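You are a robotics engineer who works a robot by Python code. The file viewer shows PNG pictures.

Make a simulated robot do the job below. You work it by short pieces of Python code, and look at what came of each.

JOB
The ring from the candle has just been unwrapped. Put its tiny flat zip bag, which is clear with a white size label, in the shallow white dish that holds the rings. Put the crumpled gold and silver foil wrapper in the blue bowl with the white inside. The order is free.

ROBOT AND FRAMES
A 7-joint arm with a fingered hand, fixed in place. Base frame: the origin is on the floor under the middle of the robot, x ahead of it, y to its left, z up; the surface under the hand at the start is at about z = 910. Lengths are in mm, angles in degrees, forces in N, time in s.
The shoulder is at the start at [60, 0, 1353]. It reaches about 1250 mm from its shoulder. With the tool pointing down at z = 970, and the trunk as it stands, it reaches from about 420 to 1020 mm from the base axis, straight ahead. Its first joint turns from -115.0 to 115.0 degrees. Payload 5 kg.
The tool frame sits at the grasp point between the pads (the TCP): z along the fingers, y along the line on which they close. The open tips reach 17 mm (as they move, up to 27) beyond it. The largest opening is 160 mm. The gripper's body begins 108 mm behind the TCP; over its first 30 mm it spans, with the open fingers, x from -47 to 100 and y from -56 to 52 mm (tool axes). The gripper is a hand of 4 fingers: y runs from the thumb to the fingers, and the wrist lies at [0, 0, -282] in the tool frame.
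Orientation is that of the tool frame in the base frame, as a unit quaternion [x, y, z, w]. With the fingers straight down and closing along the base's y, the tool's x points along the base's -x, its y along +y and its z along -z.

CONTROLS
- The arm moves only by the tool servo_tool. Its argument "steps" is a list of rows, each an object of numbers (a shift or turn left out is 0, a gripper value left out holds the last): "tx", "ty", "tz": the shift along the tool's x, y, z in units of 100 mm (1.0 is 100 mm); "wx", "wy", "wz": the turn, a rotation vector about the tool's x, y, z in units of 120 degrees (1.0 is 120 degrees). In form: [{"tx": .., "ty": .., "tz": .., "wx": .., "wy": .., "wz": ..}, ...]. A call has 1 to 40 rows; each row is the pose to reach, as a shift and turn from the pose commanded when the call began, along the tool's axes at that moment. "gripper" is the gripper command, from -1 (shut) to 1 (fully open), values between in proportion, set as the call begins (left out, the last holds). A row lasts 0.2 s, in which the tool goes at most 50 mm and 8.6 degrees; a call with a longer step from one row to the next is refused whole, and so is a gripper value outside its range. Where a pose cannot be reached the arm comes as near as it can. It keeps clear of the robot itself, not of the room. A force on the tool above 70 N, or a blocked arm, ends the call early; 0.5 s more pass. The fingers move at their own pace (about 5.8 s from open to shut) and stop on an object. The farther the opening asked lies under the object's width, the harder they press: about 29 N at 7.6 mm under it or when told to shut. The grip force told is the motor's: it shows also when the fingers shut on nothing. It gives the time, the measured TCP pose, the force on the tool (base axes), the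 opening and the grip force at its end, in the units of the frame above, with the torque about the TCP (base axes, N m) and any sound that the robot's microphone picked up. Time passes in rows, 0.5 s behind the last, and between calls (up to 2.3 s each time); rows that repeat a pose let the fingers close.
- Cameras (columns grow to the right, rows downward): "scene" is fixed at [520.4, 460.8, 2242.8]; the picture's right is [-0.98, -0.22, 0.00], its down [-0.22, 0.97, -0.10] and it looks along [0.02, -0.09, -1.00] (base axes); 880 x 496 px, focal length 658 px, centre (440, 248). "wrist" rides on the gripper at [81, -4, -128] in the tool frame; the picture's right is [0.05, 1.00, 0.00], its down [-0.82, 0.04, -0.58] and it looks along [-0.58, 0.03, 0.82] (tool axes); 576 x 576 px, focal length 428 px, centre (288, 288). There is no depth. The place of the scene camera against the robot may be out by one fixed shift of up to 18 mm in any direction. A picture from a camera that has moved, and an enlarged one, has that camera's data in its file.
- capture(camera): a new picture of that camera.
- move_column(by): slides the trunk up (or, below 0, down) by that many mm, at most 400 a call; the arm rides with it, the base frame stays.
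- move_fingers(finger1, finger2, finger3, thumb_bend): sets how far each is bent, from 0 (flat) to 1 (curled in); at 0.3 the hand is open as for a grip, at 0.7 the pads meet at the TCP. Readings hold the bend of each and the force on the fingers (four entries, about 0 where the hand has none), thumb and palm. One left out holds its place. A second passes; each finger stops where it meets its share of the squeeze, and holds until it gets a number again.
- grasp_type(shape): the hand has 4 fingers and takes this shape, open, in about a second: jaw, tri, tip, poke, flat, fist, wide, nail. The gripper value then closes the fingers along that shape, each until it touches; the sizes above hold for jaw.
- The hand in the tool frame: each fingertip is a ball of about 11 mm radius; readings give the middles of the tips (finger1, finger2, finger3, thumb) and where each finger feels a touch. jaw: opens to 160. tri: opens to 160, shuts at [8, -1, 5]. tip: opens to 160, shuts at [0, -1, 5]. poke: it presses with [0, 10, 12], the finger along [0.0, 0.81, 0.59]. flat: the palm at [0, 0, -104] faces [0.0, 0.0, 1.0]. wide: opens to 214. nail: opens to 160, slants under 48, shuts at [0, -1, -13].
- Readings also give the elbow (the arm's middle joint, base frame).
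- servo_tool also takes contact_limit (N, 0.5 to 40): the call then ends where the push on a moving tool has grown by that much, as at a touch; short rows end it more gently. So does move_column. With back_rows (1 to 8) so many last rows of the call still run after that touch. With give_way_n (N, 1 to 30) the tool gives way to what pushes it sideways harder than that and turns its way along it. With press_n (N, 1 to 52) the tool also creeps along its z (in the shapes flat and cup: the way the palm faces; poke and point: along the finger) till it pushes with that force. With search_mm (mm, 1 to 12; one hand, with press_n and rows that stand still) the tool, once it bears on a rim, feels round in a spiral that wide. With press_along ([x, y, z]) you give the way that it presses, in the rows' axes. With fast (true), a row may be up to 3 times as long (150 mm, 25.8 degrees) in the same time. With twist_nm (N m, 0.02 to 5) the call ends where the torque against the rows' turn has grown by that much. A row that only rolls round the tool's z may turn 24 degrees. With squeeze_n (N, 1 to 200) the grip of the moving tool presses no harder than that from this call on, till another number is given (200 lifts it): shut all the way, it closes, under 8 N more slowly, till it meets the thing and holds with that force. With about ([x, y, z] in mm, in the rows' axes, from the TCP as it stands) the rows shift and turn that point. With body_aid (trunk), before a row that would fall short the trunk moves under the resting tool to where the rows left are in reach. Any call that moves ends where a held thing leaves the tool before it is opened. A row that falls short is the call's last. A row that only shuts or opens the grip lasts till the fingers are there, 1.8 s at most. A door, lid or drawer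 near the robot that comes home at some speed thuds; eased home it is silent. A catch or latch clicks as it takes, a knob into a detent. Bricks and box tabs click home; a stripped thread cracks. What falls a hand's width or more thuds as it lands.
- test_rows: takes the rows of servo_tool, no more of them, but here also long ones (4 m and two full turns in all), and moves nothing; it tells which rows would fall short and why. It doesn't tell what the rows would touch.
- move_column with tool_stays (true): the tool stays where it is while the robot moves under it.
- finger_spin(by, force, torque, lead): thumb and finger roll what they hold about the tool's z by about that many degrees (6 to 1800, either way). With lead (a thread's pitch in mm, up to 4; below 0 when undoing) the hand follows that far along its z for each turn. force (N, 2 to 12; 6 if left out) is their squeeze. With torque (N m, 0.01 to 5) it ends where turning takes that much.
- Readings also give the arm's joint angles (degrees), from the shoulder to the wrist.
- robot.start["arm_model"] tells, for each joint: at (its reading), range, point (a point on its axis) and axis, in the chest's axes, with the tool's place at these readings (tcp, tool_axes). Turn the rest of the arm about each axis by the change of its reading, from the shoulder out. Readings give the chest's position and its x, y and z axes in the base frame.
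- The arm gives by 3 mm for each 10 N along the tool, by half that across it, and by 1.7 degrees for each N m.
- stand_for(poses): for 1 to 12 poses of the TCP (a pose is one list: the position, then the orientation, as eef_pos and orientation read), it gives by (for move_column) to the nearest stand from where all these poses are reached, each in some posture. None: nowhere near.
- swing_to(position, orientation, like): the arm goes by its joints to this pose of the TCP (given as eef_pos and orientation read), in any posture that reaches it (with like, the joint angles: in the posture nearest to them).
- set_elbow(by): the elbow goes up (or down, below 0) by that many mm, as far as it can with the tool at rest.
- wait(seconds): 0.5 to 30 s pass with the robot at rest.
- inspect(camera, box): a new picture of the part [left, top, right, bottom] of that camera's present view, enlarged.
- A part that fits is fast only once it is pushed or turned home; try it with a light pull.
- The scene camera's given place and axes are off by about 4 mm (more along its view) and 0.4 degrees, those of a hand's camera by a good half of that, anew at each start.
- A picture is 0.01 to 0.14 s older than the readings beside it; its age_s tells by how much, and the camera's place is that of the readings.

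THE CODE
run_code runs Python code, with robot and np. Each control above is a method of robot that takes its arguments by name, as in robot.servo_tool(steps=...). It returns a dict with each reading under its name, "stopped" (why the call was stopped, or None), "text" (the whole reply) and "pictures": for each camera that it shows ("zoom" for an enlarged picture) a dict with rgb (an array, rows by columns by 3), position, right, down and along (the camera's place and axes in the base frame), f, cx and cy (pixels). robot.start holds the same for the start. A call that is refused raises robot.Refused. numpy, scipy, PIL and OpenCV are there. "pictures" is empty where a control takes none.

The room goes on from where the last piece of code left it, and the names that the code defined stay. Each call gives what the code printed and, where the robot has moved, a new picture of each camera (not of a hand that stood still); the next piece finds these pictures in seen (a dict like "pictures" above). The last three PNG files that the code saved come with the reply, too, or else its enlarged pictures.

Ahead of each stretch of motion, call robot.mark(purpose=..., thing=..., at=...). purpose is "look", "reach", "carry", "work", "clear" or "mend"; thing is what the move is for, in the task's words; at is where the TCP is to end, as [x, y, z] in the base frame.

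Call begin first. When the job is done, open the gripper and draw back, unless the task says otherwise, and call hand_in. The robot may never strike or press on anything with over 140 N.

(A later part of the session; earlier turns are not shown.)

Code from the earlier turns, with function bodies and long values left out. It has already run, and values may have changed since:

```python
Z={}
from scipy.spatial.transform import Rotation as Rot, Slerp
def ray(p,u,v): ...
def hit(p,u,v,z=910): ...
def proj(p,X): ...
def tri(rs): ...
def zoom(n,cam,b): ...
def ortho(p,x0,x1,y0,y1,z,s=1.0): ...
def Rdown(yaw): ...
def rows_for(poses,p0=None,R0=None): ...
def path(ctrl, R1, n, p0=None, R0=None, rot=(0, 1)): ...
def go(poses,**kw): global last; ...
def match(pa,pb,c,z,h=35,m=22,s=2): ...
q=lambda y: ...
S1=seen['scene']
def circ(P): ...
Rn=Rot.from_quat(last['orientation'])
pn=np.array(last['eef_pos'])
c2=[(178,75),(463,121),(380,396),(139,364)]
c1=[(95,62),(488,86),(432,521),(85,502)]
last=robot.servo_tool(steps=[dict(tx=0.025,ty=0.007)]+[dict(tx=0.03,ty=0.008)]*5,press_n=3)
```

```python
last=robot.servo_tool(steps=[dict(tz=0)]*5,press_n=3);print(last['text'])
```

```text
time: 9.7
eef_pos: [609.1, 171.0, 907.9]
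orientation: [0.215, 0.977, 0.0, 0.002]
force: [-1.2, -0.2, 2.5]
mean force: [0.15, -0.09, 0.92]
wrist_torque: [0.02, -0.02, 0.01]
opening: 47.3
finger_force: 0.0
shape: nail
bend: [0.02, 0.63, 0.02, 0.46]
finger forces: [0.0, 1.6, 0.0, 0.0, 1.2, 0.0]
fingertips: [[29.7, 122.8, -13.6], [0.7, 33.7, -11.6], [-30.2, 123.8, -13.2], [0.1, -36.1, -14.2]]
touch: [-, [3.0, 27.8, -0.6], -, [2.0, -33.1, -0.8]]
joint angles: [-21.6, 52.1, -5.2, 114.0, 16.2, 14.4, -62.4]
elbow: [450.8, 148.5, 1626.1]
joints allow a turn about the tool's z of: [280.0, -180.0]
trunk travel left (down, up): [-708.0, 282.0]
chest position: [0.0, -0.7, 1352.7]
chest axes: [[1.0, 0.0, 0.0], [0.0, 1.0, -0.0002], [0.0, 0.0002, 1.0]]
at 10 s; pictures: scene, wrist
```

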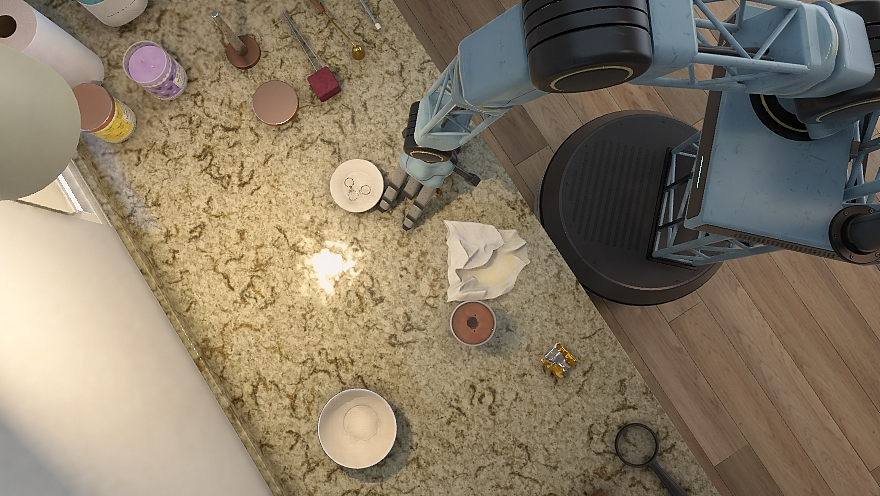

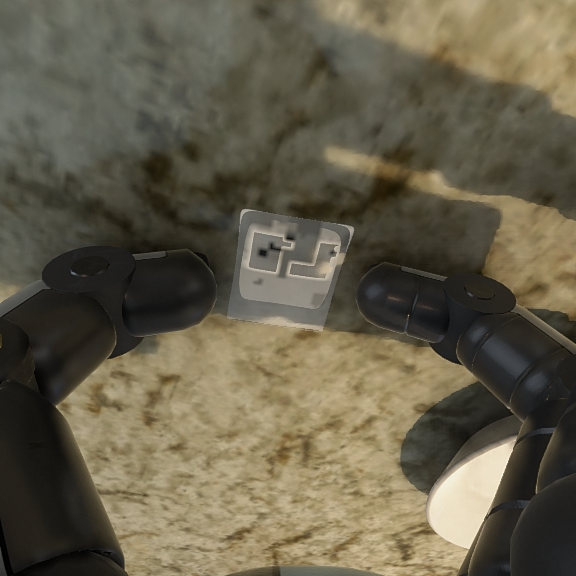

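```python
last=robot.servo_tool(steps=[dict(tz=0)]*10,gripper=-1,squeeze_n=5,press_n=3);print(last['text'])
zoom('wtips4','wrist',[180,160,400,380]);
```

```text
time: 14.8
eef_pos: [609.0, 171.0, 913.3]
orientation: [0.214, 0.977, 0.009, 0.004]
force: [0.9, 2.3, 4.3]
mean force: [1.04, 2.74, 5.16]
wrist_torque: [0.52, -0.22, -0.02]
opening: 0.0
finger_force: 5.2
shape: nail
bend: [0.12, 0.75, 0.15, 0.85]
finger forces: [3.1, 0.1, 2.1, 0.0, 0.0, 0.1]
fingertips: [[29.4, 110.5, -3.3], [0.5, 8.2, -11.4], [-30.1, 110.7, -3.7], [-0.4, -14.7, -12.9]]
touch: [[30.0, 109.5, 6.3], -, [-30.0, 109.0, 6.1], -]
joint angles: [-20.4, 51.4, -4.0, 114.6, 16.2, 13.7, -63.1]
elbow: [451.3, 142.7, 1632.0]
joints allow a turn about the tool's z of: [280.0, -180.0]
trunk travel left (down, up): [-708.0, 282.0]
chest position: [0.0, -0.6, 1352.7]
chest axes: [[1.0, 0.0, 0.0], [0.0, 1.0, -0.0002], [0.0, 0.0002, 1.0]]
at 15 s; pictures: scene, wrist, wtips4.png
```

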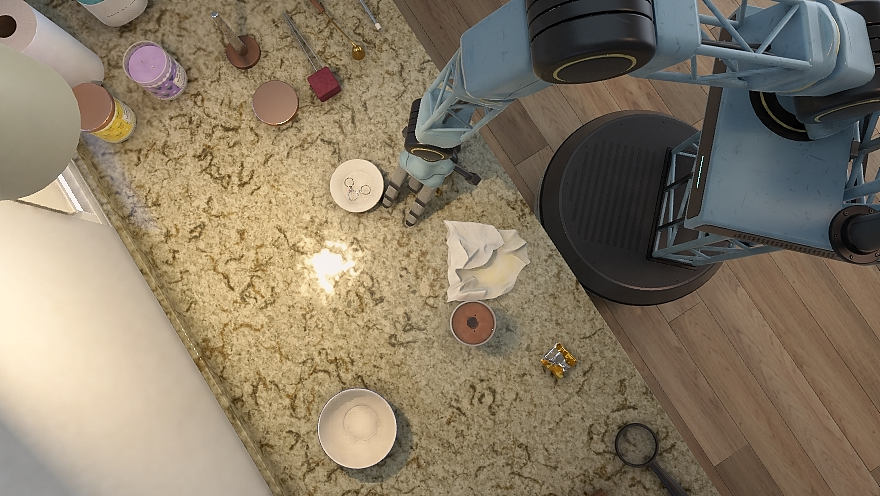

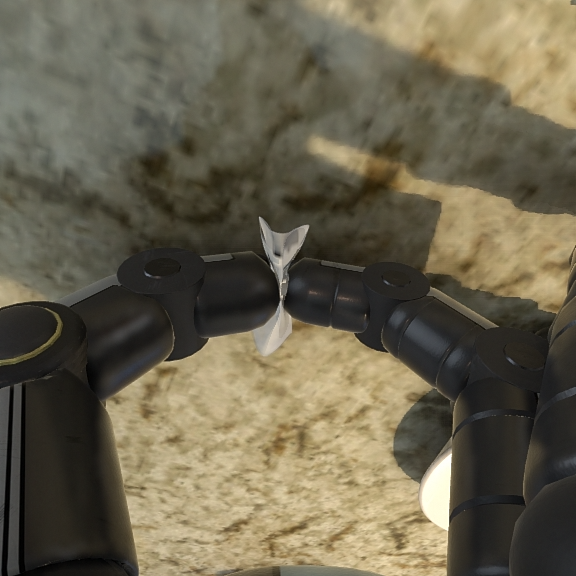

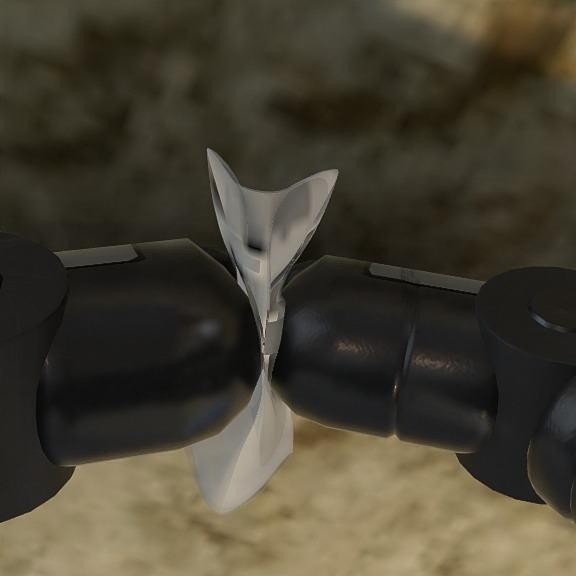

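```python
robot.mark(purpose='carry',thing='tiny clear zip bag',at=[754,238,930])
p=np.array(last['eef_pos'])
go([(p+[0,0,d],Rdown(65.3)) for d in (5,13,21,29,37,45,50)]);
zoom('wtips5','wrist',[180,160,400,380]);
```

```text
time: 16.6
eef_pos: [608.1, 170.9, 961.0]
orientation: [0.214, 0.977, -0.01, -0.001]
force: [0.1, -0.4, -0.5]
wrist_torque: [-0.02, 0.0, 0.01]
opening: 0.0
finger_force: 5.0
shape: nail
bend: [0.16, 0.75, 0.22, 0.85]
finger forces: [0.1, 0.0, 0.1, 0.0, 0.0, 0.0]
fingertips: [[29.8, 104.9, -0.1], [0.5, 8.2, -11.4], [-29.9, 100.2, 2.2], [-0.4, -14.7, -12.9]]
joint angles: [-24.2, 46.8, -7.9, 115.0, 14.6, 19.9, -60.4]
elbow: [421.2, 155.9, 1664.1]
joints allow a turn about the tool's z of: [280.0, -180.0]
trunk travel left (down, up): [-708.0, 282.0]
chest position: [-0.1, -0.6, 1352.7]
chest axes: [[1.0, 0.0, 0.0001], [0.0, 1.0, -0.0002], [-0.0001, 0.0002, 1.0]]
at 17 s; pictures: scene, wrist, wtips5.png
```

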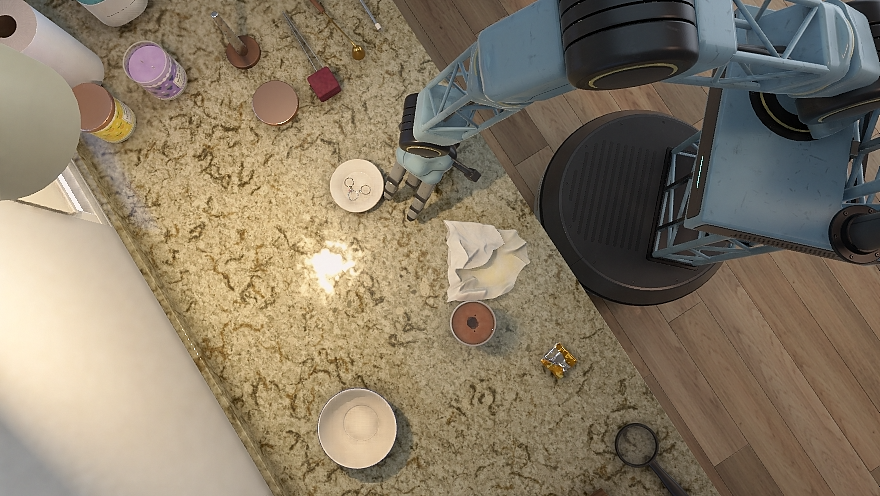

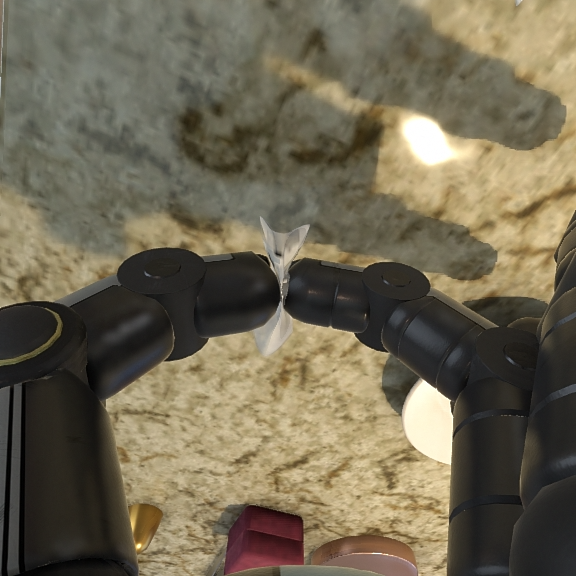

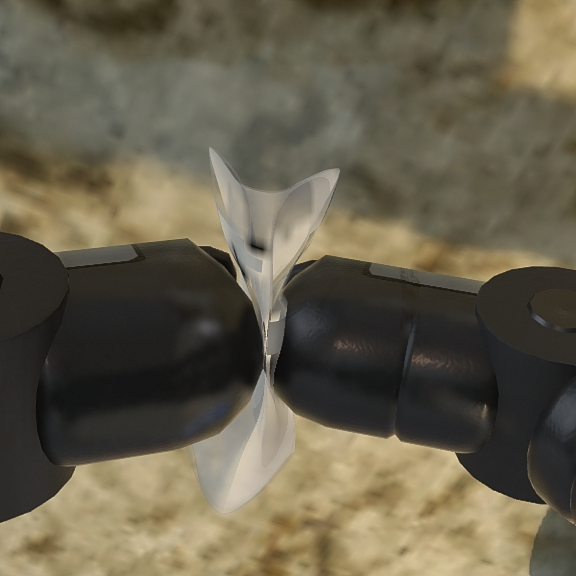

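```python
robot.mark(purpose='carry',thing='tiny clear zip bag',at=[756,241,928])
go(path([[650,190,972],[756,241,980],[756,241,946]],Rdown(65.3),10));
zoom('wtips6','wrist',[130,90,450,410]);
```

```text
time: 19.0
eef_pos: [757.3, 241.5, 945.6]
orientation: [0.215, 0.977, -0.001, -0.001]
force: [0.0, -0.4, 0.0]
wrist_torque: [-0.02, 0.01, -0.01]
opening: 0.0
finger_force: 5.4
shape: nail
bend: [0.16, 0.75, 0.22, 0.85]
finger forces: [0.0, 0.0, 0.1, 0.0, 0.0, 0.0]
fingertips: [[29.8, 104.9, -0.1], [0.5, 8.2, -11.4], [-29.9, 100.2, 2.2], [-0.4, -14.7, -12.9]]
joint angles: [-25.5, 58.0, -9.4, 88.4, 14.1, 35.0, -56.4]
elbow: [465.6, 184.3, 1582.2]
joints allow a turn about the tool's z of: [260.0, -170.0]
trunk travel left (down, up): [-708.0, 282.0]
chest position: [0.7, -0.1, 1353.2]
chest axes: [[1.0, 0.0, 0.0], [0.0, 1.0, -0.0002], [0.0, 0.0002, 1.0]]
at 19 s; pictures: scene, wrist, wtips6.png
```

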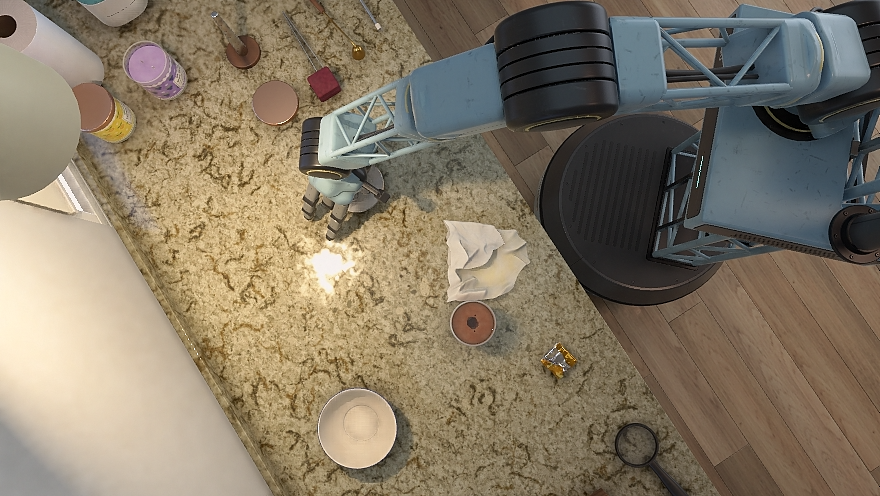

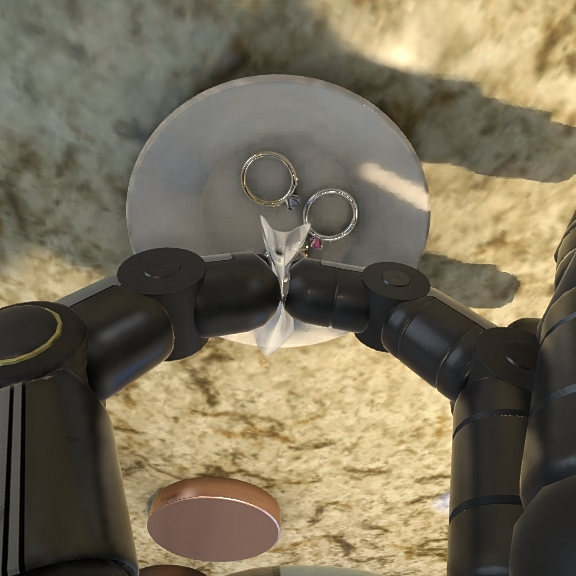

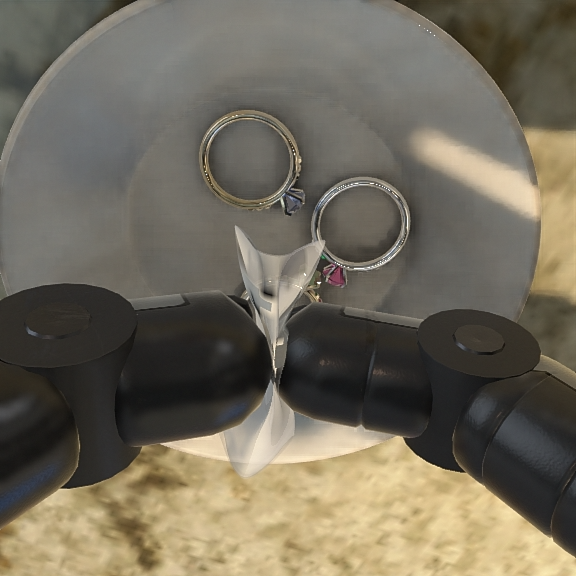

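```python
W6=seen['wrist']
for a,b in [((295,219),(250,159)),((380,306),(361,224))]:
    print(tri([ray(Z['wdish'],*a),ray(Z['wtips6'],*b)]))
for z in (910,913,916,919):
    print(z,np.linalg.norm(hit(Z['wtips6'],250,159,z)-hit(Z['wtips6'],361,224,z)),np.linalg.norm(hit(Z['dish'],503,283,z)-hit(Z['dish'],413,322,z)),hit(Z['wtips6'],250,159,z))
for z in (925,928,931,934):
    print(z,circ(np.array([hit(W6,*q,z) for q in [(126,215),(150,137),(200,94),(275,74),(350,92),(405,140),(431,215),(285,348),(335,338),(235,341)]])))
```

```text
(array([735.85, 240.72, 916.12]), [0.17, 0.17])
(array([758.09, 257.9 , 917.68]), [0.04, 0.04])
910 29.944917737782518 28.35030605770401 [737.75 239.48 910.  ]
913 29.400464688004664 28.2864923435886 [736.75 240.04 913.  ]
916 28.856011638226807 28.22267862947315 [735.75 240.6  916.  ]
919 28.311558588448936 28.15886491535751 [734.75 241.15 919.  ]
925 (array([756.74, 236.07]), np.float64(58.70588453721829))
928 (array([755.26, 236.75]), np.float64(57.53176684647848))
931 (array([753.78, 237.43]), np.float64(56.35764915573388))
934 (array([752.3 , 238.11]), np.float64(55.18353146498372))
at 19 s; pictures: none, as the robot has not moved
```

```python
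robot.mark(purpose='carry',thing='tiny clear zip bag',at=[754.5,239.5,926])
go(path([[754.5,239.5,926]],Rdown(65.3),5),contact_limit=3);
robot.mark(purpose='clear',thing='tiny clear zip bag',at=[754.5,239.5,926])
last=robot.servo_tool(steps=[dict(tz=0)],gripper=-1+2*44/160);print(last['text'])
```

```text
time: 20.4
eef_pos: [754.2, 240.0, 925.6]
orientation: [0.215, 0.977, -0.001, -0.001]
force: [-0.2, -0.2, 0.5]
wrist_torque: [0.0, -0.01, 0.01]
opening: 0.0
finger_force: 5.0
shape: nail
bend: [0.16, 0.75, 0.22, 0.85]
finger forces: [0.0, 0.0, 0.0, 0.0, 0.1, 0.0]
fingertips: [[29.8, 104.9, -0.1], [0.5, 8.2, -11.4], [-29.9, 100.2, 2.2], [-0.4, -14.7, -12.9]]
joint angles: [-25.1, 59.5, -8.9, 88.4, 14.1, 33.4, -56.5]
elbow: [471.9, 188.9, 1569.4]
joints allow a turn about the tool's z of: [260.0, -170.0]
trunk travel left (down, up): [-708.0, 282.0]
chest position: [1.0, -0.0, 1353.2]
chest axes: [[1.0, 0.0, -0.0002], [0.0, 1.0, -0.0002], [0.0002, 0.0002, 1.0]]
time: 21.9
eef_pos: [756.0, 240.8, 927.2]
orientation: [0.215, 0.977, -0.001, -0.001]
force: [0.6, -0.6, 3.2]
mean force: [0.28, 0.5, 1.72]
wrist_torque: [-0.07, 0.05, 0.0]
opening: 43.4
finger_force: 2.7
shape: nail
bend: [0.12, 0.67, 0.11, 0.5]
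finger forces: [0.1, 0.3, 0.0, 0.0, 2.4, 0.0]
fingertips: [[30.2, 110.0, -3.5], [-0.1, 26.9, -12.6], [-30.3, 115.3, -7.7], [0.8, -34.8, -12.0]]
touch: [-, [-0.1, 46.8, -9.5], -, [-0.5, -53.2, -5.7]]
joint angles: [-25.3, 59.4, -9.1, 88.3, 14.0, 33.6, -56.3]
elbow: [469.3, 186.9, 1572.9]
joints allow a turn about the tool's z of: [260.0, -170.0]
trunk travel left (down, up): [-708.0, 282.0]
chest position: [0.7, -0.0, 1353.2]
chest axes: [[1.0, 0.0, 0.0], [0.0, 1.0, -0.0002], [0.0, 0.0002, 1.0]]
at 22 s; pictures: scene, wrist
```

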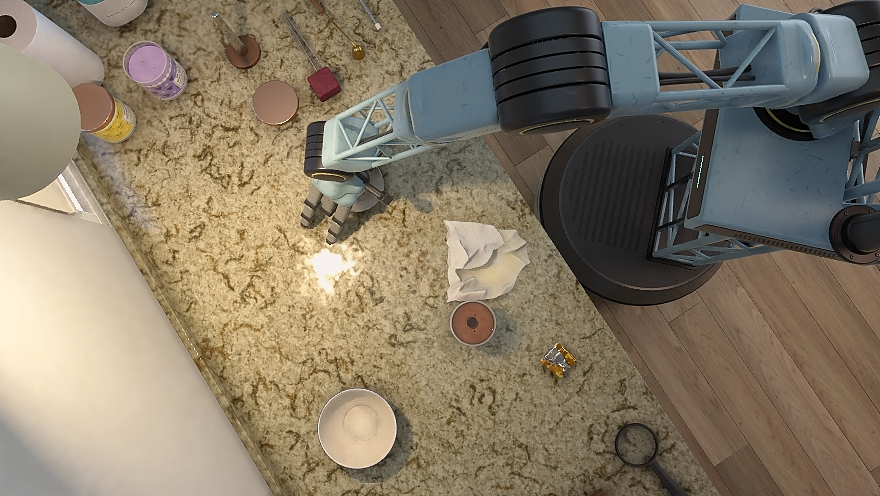

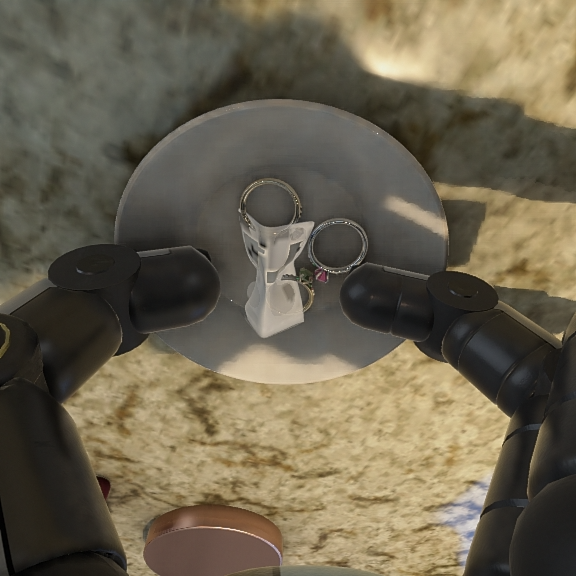

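```python
robot.mark(purpose='clear',thing='tiny clear zip bag',at=[745,246,1020])
go(path([[756,241,960],[756,241,995],[745,246,1020]],Rdown(65.3),7));
zoom('wd7','wrist',[190,20,390,220]);
zoom('foil2','scene',[533,335,583,385]);
zoom('jar','scene',[420,280,530,370]);
```

```text
time: 23.8
eef_pos: [741.3, 243.2, 1017.6]
orientation: [0.21, 0.978, 0.001, 0.001]
force: [-0.4, 0.2, 0.4]
wrist_torque: [0.01, 0.03, -0.02]
opening: 42.4
finger_force: 0.0
shape: nail
bend: [0.03, 0.63, 0.01, 0.47]
finger forces: [0.0, 0.0, 0.0, 0.0, 0.0, 0.0]
fingertips: [[29.9, 122.3, -12.8], [-0.1, 31.6, -11.3], [-30.6, 124.4, -15.3], [0.3, -34.8, -13.8]]
joint angles: [-27.2, 50.5, -10.8, 92.6, 13.6, 38.2, -56.2]
elbow: [430.8, 178.3, 1636.8]
joints allow a turn about the tool's z of: [260.0, -170.0]
trunk travel left (down, up): [-708.0, 282.0]
chest position: [0.8, 0.1, 1353.3]
chest axes: [[1.0, 0.0, -0.0001], [0.0, 1.0, -0.0002], [0.0001, 0.0002, 1.0]]
at 24 s; pictures: scene, wrist, wd7.png, foil2.png, jar.png
```

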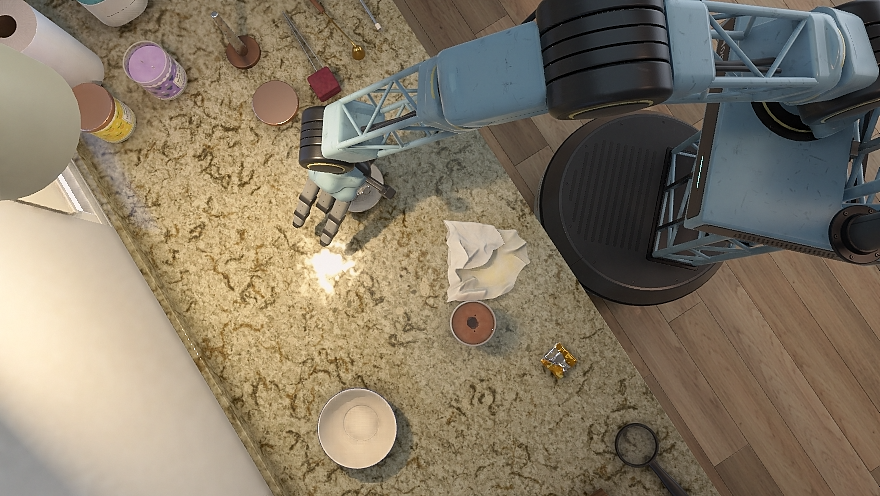

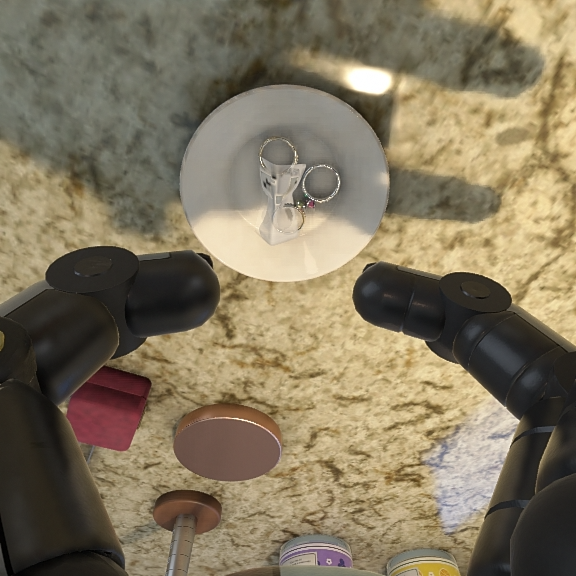

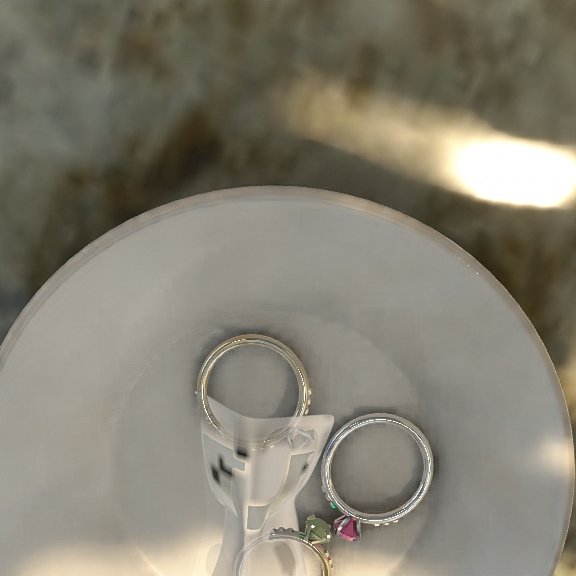

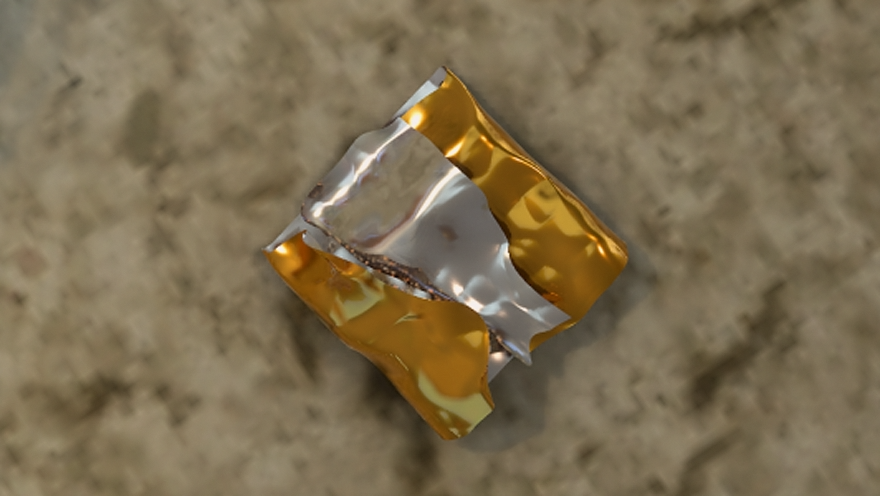

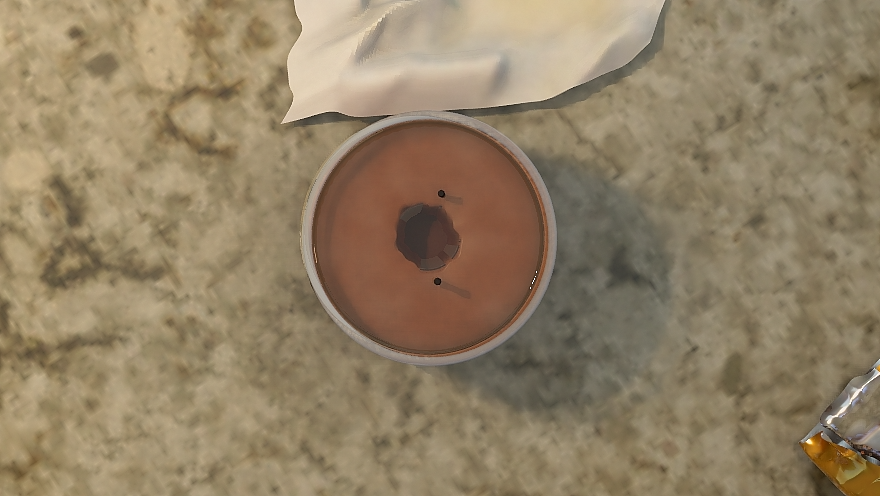

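```python
P=path([[690,270,1110],[300,470,1170],[282,494,1110],[282,494,985]],Rdown(57),21)
def clear(P,pts,c=(463,460),r=48,top=1030):
    m=1e9
    for p,R in P:
        for t in pts:
            X=p+R.apply(t);d=max(np.linalg.norm(X[:2]-c)-r,0);m=min(m,np.hypot(d,max(X[2]-top,0)))
    return m
pts=[[30,124,-2],[-30,124,-2],[0,90,27],[0,-90,27],[0,50,27],[0,-50,27],[0,0,27]]
print(clear(P,pts),max(np.linalg.norm(P[i][0]-P[i-1][0]) for i in range(1,len(P))))
t=robot.test_rows(steps=rows_for(P))['text'];print(t)
assert clear(P,pts)>35 and 'every row' in t and max(np.linalg.norm(P[i][0]-P[i-1][0]) for i in range(1,len(P)))<50
robot.mark(purpose='reach',thing='crumpled gold and silver foil wrapper',at=[282,494,932])
last=robot.grasp_type(shape='tip')
go(P,gripper=-1+2*74/160);
zoom('wf1','wrist',[210,100,370,260]);
```

```text
60.34300908248224 41.17387336658091
every row is in reach
fingertips at the last pose, as now bent (base frame): [[326.0, 615.0, 1001.0], [301.0, 523.0, 999.0], [377.0, 584.0, 1002.0], [265.0, 467.0, 1001.0]]
time: 29.4
eef_pos: [284.2, 497.3, 987.9]
orientation: [0.285, 0.959, 0.0, 0.001]
force: [-0.6, -0.3, 0.5]
wrist_torque: [0.0, 0.02, 0.0]
opening: 74.2
finger_force: 0.0
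shape: tip
bend: [0.02, 0.51, 0.02, 0.51]
finger forces: [0.0, 0.1, 0.0, 0.0, 0.0, 0.0]
fingertips: [[30.8, 124.2, -14.8], [0.0, 47.9, 6.1], [-29.0, 122.0, -13.1], [-0.2, -49.4, 3.7]]
joint angles: [-73.5, 42.3, -9.1, 120.7, 19.6, 18.4, -8.8]
elbow: [174.3, 351.1, 1692.2]
joints allow a turn about the tool's z of: [170.0, -240.0]
trunk travel left (down, up): [-708.0, 282.0]
chest position: [0.7, 0.1, 1353.7]
chest axes: [[1.0, 0.0, -0.0001], [0.0, 1.0, -0.0002], [0.0001, 0.0002, 1.0]]
at 29 s; pictures: scene, wrist, wf1.png
```

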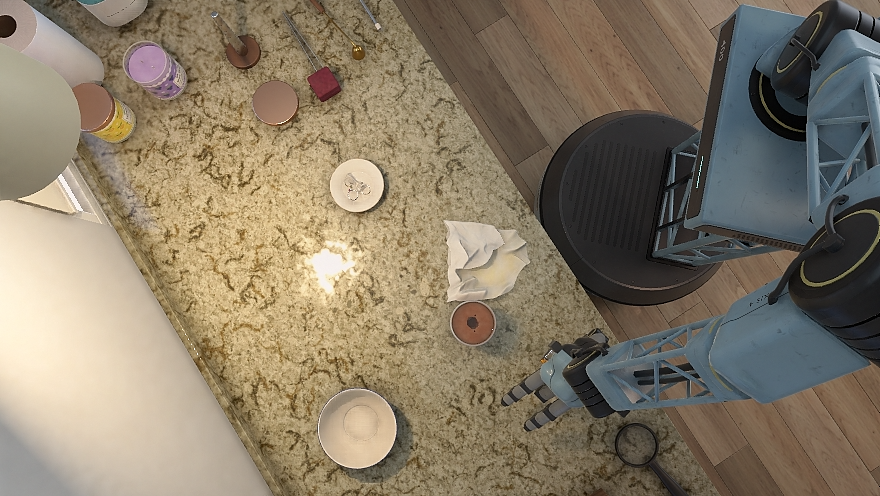

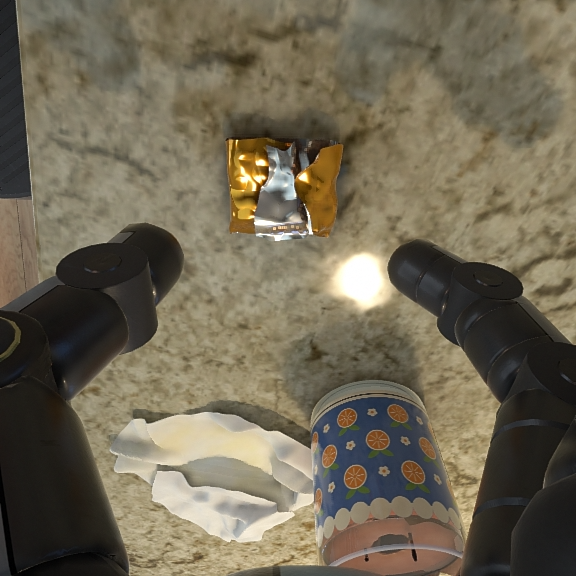

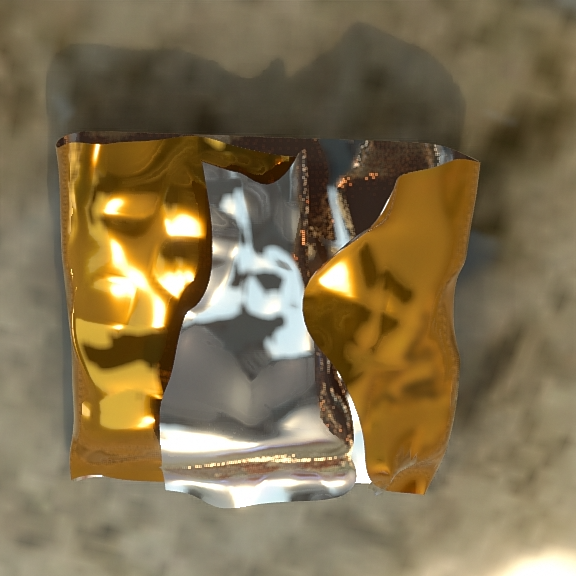

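```python
W8=seen['wrist'];Rn=Rot.from_quat(last['orientation']);pn=np.array(last['eef_pos'])
for z in (909,915,921):
    B=np.array([hit(Z['wf1'],*q,z) for q in [(56,140),(479,160),(426,494),(70,479)]])
    print(z,B.mean(0),[round(np.linalg.norm(B[i]-B[i-1]),1) for i in range(4)],Rn.inv().apply(B.mean(0)-pn));print(Rn.inv().apply(B-pn))
ms=[match(S1,W8,c,908.5,h=20,m=22,s=3) for c in [(230,440),(310,420),(290,590),(200,530),(340,560)]];print(ms)
off=np.median([m[0] for m in ms if m[1]>0.6],0);print(off)
Sf=dict(Z['foil2']);Sf['position']=Sf['position']+np.r_[off,0]
for a,b in [((303,150),(531,366)),((203,163),(571,319)),((70,479),(445,67)),((426,494),(263,249)),((479,160),(452,441)),((398,177),(495,405)),((56,143),(629,258)),((161,425),(400,117))]:
    print(tri([ray(Z['wf1'],*a),ray(Sf,*b)]))
zoom('dish2','scene',[322,150,392,220]);
```

```text
909 [286.35 489.87 909.  ] [np.float64(50.2), np.float64(56.0), np.float64(50.3), np.float64(53.8)] [-5.71 -5.09 78.91]
[[ 19.32 -32.72  78.84]
 [ 19.49  23.25  78.88]
 [-30.77  21.44  78.97]
 [-30.88 -32.34  78.94]]
915 [284.24 491.21 915.  ] [np.float64(48.7), np.float64(54.3), np.float64(48.8), np.float64(52.2)] [-3.22 -5.12 72.9 ]
[[ 21.08 -31.95  72.84]
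 [ 21.24  22.39  72.87]
 [-27.56  20.64  72.96]
 [-27.66 -31.58  72.94]]
921 [282.13 492.54 921.  ] [np.float64(47.3), np.float64(52.7), np.float64(47.4), np.float64(50.7)] [-0.73 -5.15 66.9 ]
[[ 22.84 -31.18  66.84]
 [ 23.    21.54  66.87]
 [-24.34  19.84  66.96]
 [-24.44 -30.82  66.93]]
[(array([ 16.  , -12.33]), 0.79), (array([ 16.67, -13.33]), 0.79), (array([ 17.67, -11.67]), 0.92), (array([ 16.67, -11.67]), 0.43), (array([ 18., -12.]), 0.37)]
[ 16.67 -12.33]
(array([264.99, 509.04, 919.43]), [0.24, 0.24])
(array([259.51, 497.96, 921.88]), [0.09, 0.09])
(array([291.94, 454.32, 910.99]), [0.26, 0.26])
(array([320.69, 498.48, 911.02]), [0.31, 0.31])
(array([277.37, 527.29, 919.02]), [0.51, 0.51])
(array([271.88, 518.09, 926.11]), [0.53, 0.53])
(array([249.34, 483.14, 918.11]), [0.62, 0.62])
(array([296.44, 466.38, 897.35]), [0.14, 0.14])
at 29 s; pictures: dish2.png
```

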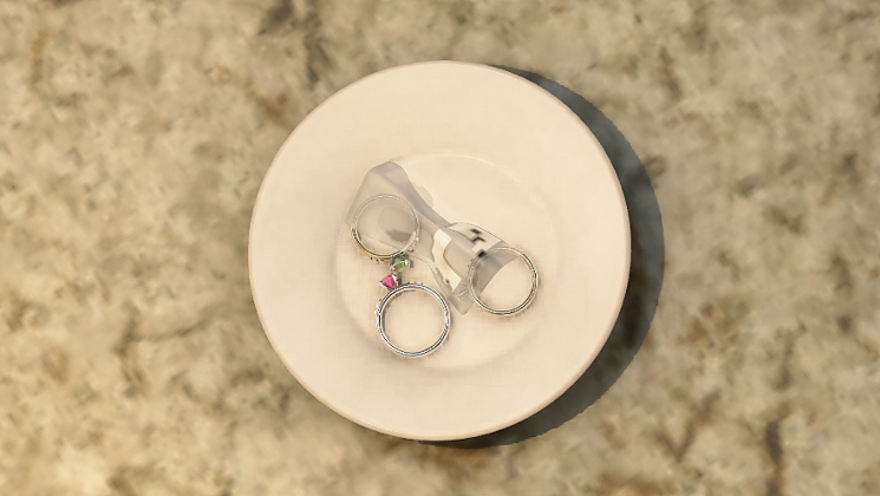

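```python
robot.mark(purpose='reach',thing='crumpled gold and silver foil wrapper',at=[284.5,492,927])
go(path([[284.5,492,960],[284.5,492,931]],Rdown(57),6));
zoom('wf2','wrist',[170,110,410,350]);
Rn=Rot.from_quat(last['orientation']);pn=np.array(last['eef_pos'])
```

```text
time: 31.0
eef_pos: [284.4, 492.7, 930.7]
orientation: [0.285, 0.959, 0.0, 0.0]
force: [-0.9, 0.1, 0.7]
wrist_torque: [-0.02, 0.03, 0.0]
opening: 74.2
finger_force: 0.1
shape: tip
bend: [0.02, 0.51, 0.02, 0.51]
finger forces: [0.0, 0.0, 0.0, 0.1, 0.0, 0.1]
fingertips: [[30.8, 124.2, -14.8], [0.0, 47.9, 6.1], [-29.0, 122.0, -13.1], [-0.2, -49.4, 3.7]]
joint angles: [-70.7, 48.3, -6.0, 119.7, 20.2, 12.9, -10.0]
elbow: [197.7, 378.1, 1653.9]
joints allow a turn about the tool's z of: [220.0, -240.0]
trunk travel left (down, up): [-708.0, 282.0]
chest position: [0.9, 0.4, 1353.7]
chest axes: [[1.0, 0.0, -0.0002], [0.0, 1.0, -0.0004], [0.0002, 0.0004, 1.0]]
at 31 s; pictures: scene, wrist, wf2.png
```

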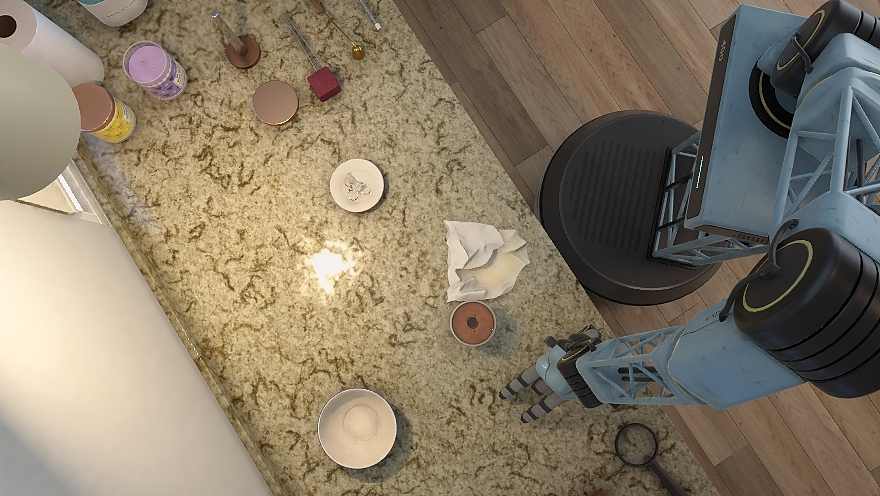

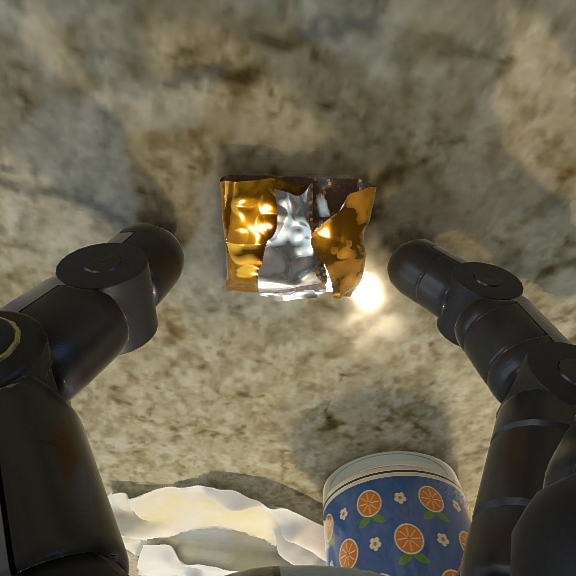

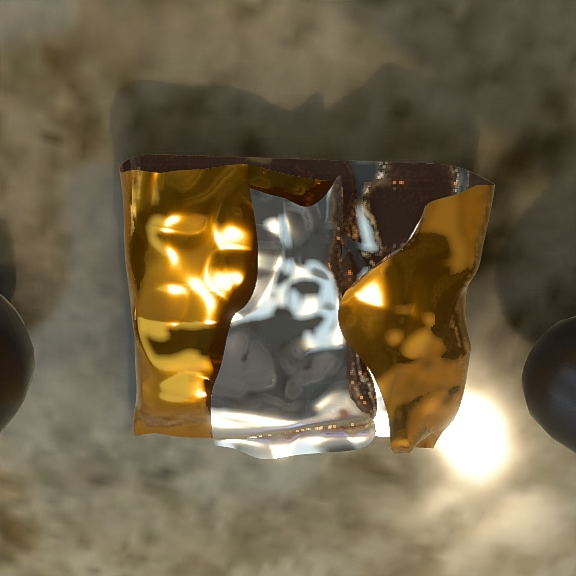

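```python
B=np.array([hit(Z['wf2'],*q,z) for q,z in [((120,165),915),((494,183),917),((433,448),911),((133,436),911)]])
print(B.mean(0),Rn.inv().apply(B-pn),Rn.inv().apply(B.mean(0)-pn))
W9=seen['wrist']
for z in (905,908,911):
    print(z,[match(W8,W9,c,z,h=15,m=8,s=4) for c in [(240,445),(235,525),(275,565),(345,465)]])
for a,b in [((303,150),(339,176)),((203,163),(249,186)),((70,479),(133,436)),((426,494),(433,448)),((479,160),(494,184)),((398,177),(428,203))]:
    print(tri([ray(Z['wf1'],*a),ray(Z['wf2'],*b)]))
```

```text
[285.49 492.26 913.5 ] [[ 24.24 -26.44  15.7 ]
 [ 25.08  27.52  13.7 ]
 [-26.92  26.52  19.7 ]
 [-26.99 -26.7   19.7 ]] [-1.15  0.23 17.2 ]
905 [(array([0.75, 1.  ]), 0.66), (array([0.75, 1.5 ]), 0.76), (array([0.75, 2.25]), 0.83), (array([1.5, 1.5]), 0.91)]
908 [(array([0.5, 1.5]), 0.64), (array([0.75, 1.5 ]), 0.76), (array([0.25, 2.  ]), 0.84), (array([0.75, 1.75]), 0.91)]
911 [(array([0.5 , 1.75]), 0.63), (array([0.5, 1.5]), 0.76), (array([-0.  ,  1.75]), 0.84), (array([-0.,  2.]), 0.92)]
(array([264.8 , 510.33, 920.81]), [0.88, 0.88])
(array([261.4 , 497.53, 915.25]), [0.82, 0.82])
(array([292.89, 454.07, 909.31]), [0.78, 0.78])
(array([319.59, 499.97, 913.44]), [0.76, 0.76])
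(array([276.02, 528.72, 922.96]), [0.78, 0.78])
(array([270.63, 520.  , 930.3 ]), [1.01, 1.01])
at 31 s; pictures: none, as the robot has not moved
```

```python
last=robot.servo_tool(steps=[dict(tx=-0.003,tz=0.02),dict(tx=-0.005,tz=0.035),dict(tx=-0.005,tz=0.045)],contact_limit=2);print(last['text'])
last=robot.servo_tool(steps=[dict(tz=0)]*3,gripper=-1,squeeze_n=4);print(last['text'])
zoom('wf3','wrist',[170,110,410,350]);
```

```text
time: 32.1
eef_pos: [285.0, 490.7, 928.3]
orientation: [0.285, 0.959, 0.001, 0.0]
force: [-0.1, -0.5, 1.2]
wrist_torque: [0.04, 0.0, -0.01]
opening: 74.3
finger_force: 0.0
shape: tip
bend: [0.02, 0.51, 0.02, 0.51]
finger forces: [0.1, 0.9, 0.0, 0.0, 0.0, 0.0]
fingertips: [[30.8, 124.2, -14.8], [0.0, 47.9, 6.1], [-29.0, 122.0, -13.1], [-0.2, -49.4, 3.7]]
touch: [-, [-0.4, 49.0, 18.1], -, -]
joint angles: [-70.5, 48.6, -5.8, 119.7, 20.2, 12.5, -10.0]
elbow: [194.3, 376.0, 1652.6]
joints allow a turn about the tool's z of: [220.0, -240.0]
trunk travel left (down, up): [-708.0, 282.0]
chest position: [0.6, 0.2, 1353.7]
chest axes: [[1.0, 0.0, 0.0], [0.0, 1.0, -0.0003], [0.0, 0.0003, 1.0]]
stopped in row 3: the force on the tool changed by as much as was asked; the commanded pose now lies on the row's line, as far along as the tool got
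time: 36.6
eef_pos: [284.1, 492.5, 930.1]
orientation: [0.285, 0.959, 0.0, 0.0]
force: [-0.9, -0.8, 5.3]
mean force: [-0.35, -0.7, 3.34]
wrist_torque: [-0.04, 0.09, -0.02]
opening: 0.3
finger_force: 4.0
shape: tip
bend: [0.18, 0.7, 0.1, 0.7]
finger forces: [0.1, 0.5, 0.0, 0.1, 3.1, 0.0]
fingertips: [[30.3, 105.5, -1.5], [-0.1, 9.5, 7.4], [-29.9, 114.4, -5.3], [-0.3, -13.3, 5.0]]
touch: [-, [0.6, 7.3, 20.6], -, [1.0, -15.9, 19.8]]
joint angles: [-70.6, 48.5, -5.9, 119.6, 20.2, 12.9, -9.9]
elbow: [197.3, 377.8, 1650.7]
joints allow a turn about the tool's z of: [220.0, -240.0]
trunk travel left (down, up): [-708.0, 282.0]
chest position: [0.5, -0.0, 1353.7]
chest axes: [[1.0, 0.0, 0.0001], [0.0, 1.0, -0.0001], [-0.0001, 0.0001, 1.0]]
at 37 s; pictures: scene, wrist, wf3.png
```

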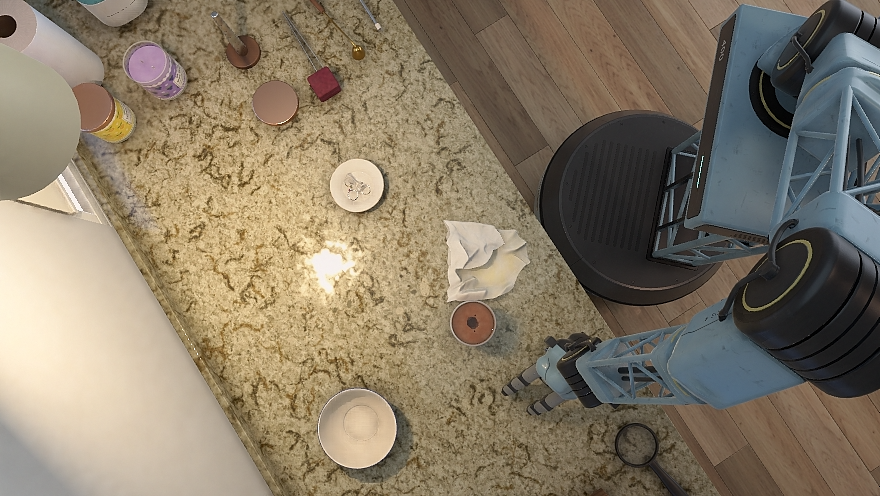

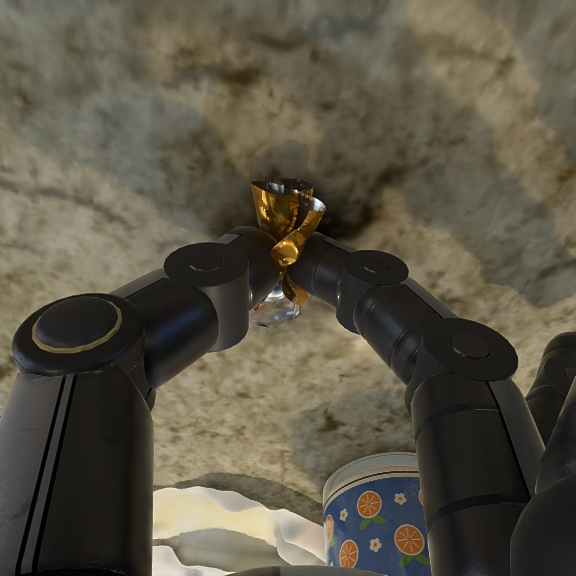

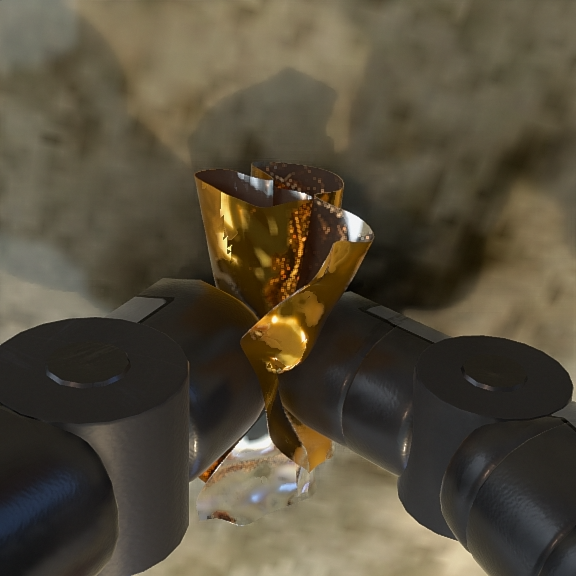

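```python
robot.mark(purpose='carry',thing='crumpled gold and silver foil wrapper',at=[640,697,950])
p=np.array(last['eef_pos'])
go([(p+[0,0,d],Rdown(57)) for d in (5,13,23,35,47,55)]);
```

```text
time: 38.3
eef_pos: [284.1, 493.2, 982.0]
orientation: [0.285, 0.959, 0.001, 0.0]
force: [0.1, -0.4, 0.1]
wrist_torque: [0.02, 0.04, 0.01]
opening: 0.3
finger_force: 4.2
shape: tip
bend: [0.18, 0.7, 0.1, 0.7]
finger forces: [0.0, 0.0, 0.1, 0.1, 0.1, 0.1]
fingertips: [[30.0, 105.0, -0.2], [-0.1, 9.5, 7.4], [-29.9, 114.4, -5.3], [-0.3, -13.3, 5.0]]
joint angles: [-72.6, 42.4, -8.3, 121.4, 18.9, 17.3, -8.5]
elbow: [174.6, 349.4, 1691.0]
joints allow a turn about the tool's z of: [180.0, -240.0]
trunk travel left (down, up): [-708.0, 282.0]
chest position: [0.7, 0.4, 1353.7]
chest axes: [[1.0, 0.0, -0.0001], [0.0, 1.0, -0.0005], [0.0001, 0.0005, 1.0]]
at 38 s; pictures: scene, wrist
```

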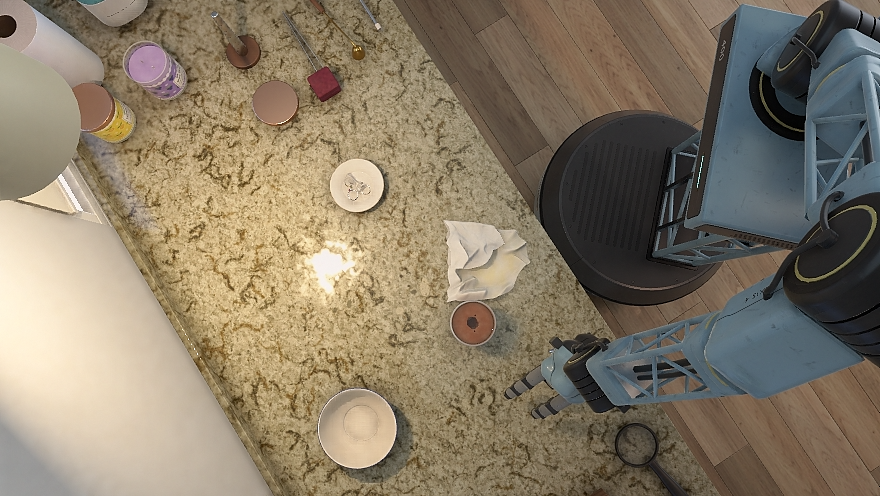

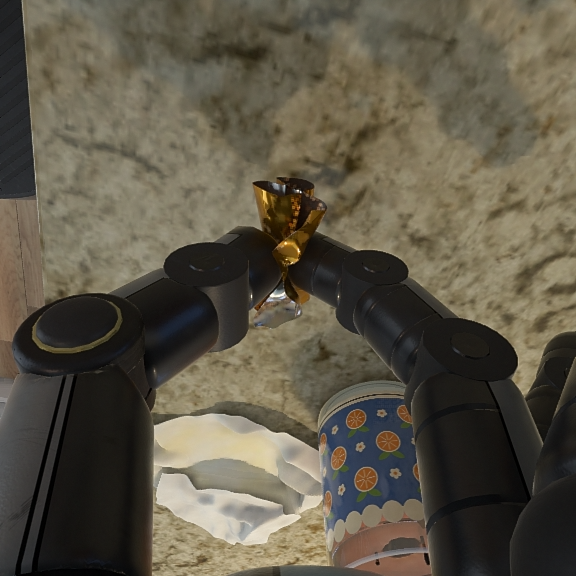

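```python
P=path([[300,520,1075],[600,690,1110],[636,692,1070],[636,692,1018]],Rdown(57),17)
pts=[[30,114,10],[-30,114,10],[0,-70,-40],[-30,0,22],[0,0,22],[-50,-56,-108]]
print(clear(P,pts),max(np.linalg.norm(P[i][0]-P[i-1][0]) for i in range(1,len(P))))
t=robot.test_rows(steps=rows_for(P+[(np.array([636,692,940]),Rdown(57))]))['text'];print(t)
assert clear(P,pts)>35 and 'every row' in t
go(P);
```

```text
52.973170894934896 37.38328487901159
every row is in reach
fingertips at the last pose, as now bent (base frame): [[667.0, 795.0, 941.0], [640.0, 698.0, 932.0], [722.0, 770.0, 946.0], [628.0, 679.0, 935.0]]
time: 42.1
eef_pos: [636.2, 690.0, 1017.2]
orientation: [0.285, 0.959, -0.001, 0.0]
force: [0.1, -0.4, 0.8]
wrist_torque: [0.01, 0.03, 0.0]
opening: 0.3
finger_force: 3.7
shape: tip
bend: [0.18, 0.7, 0.1, 0.7]
finger forces: [0.1, 0.0, 0.1, 0.0, 0.0, 0.0]
fingertips: [[30.0, 105.0, -0.2], [-0.1, 9.5, 7.4], [-29.9, 114.4, -5.3], [-0.3, -13.3, 5.0]]
joint angles: [-55.5, 69.1, -12.8, 51.8, 13.8, 60.3, -13.0]
elbow: [341.2, 392.1, 1492.1]
joints allow a turn about the tool's z of: [200.0, -180.0]
trunk travel left (down, up): [-708.0, 282.0]
chest position: [0.9, 0.3, 1353.6]
chest axes: [[1.0, 0.0, -0.0002], [0.0, 1.0, -0.0004], [0.0002, 0.0004, 1.0]]
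at 42 s; pictures: scene, wrist
```

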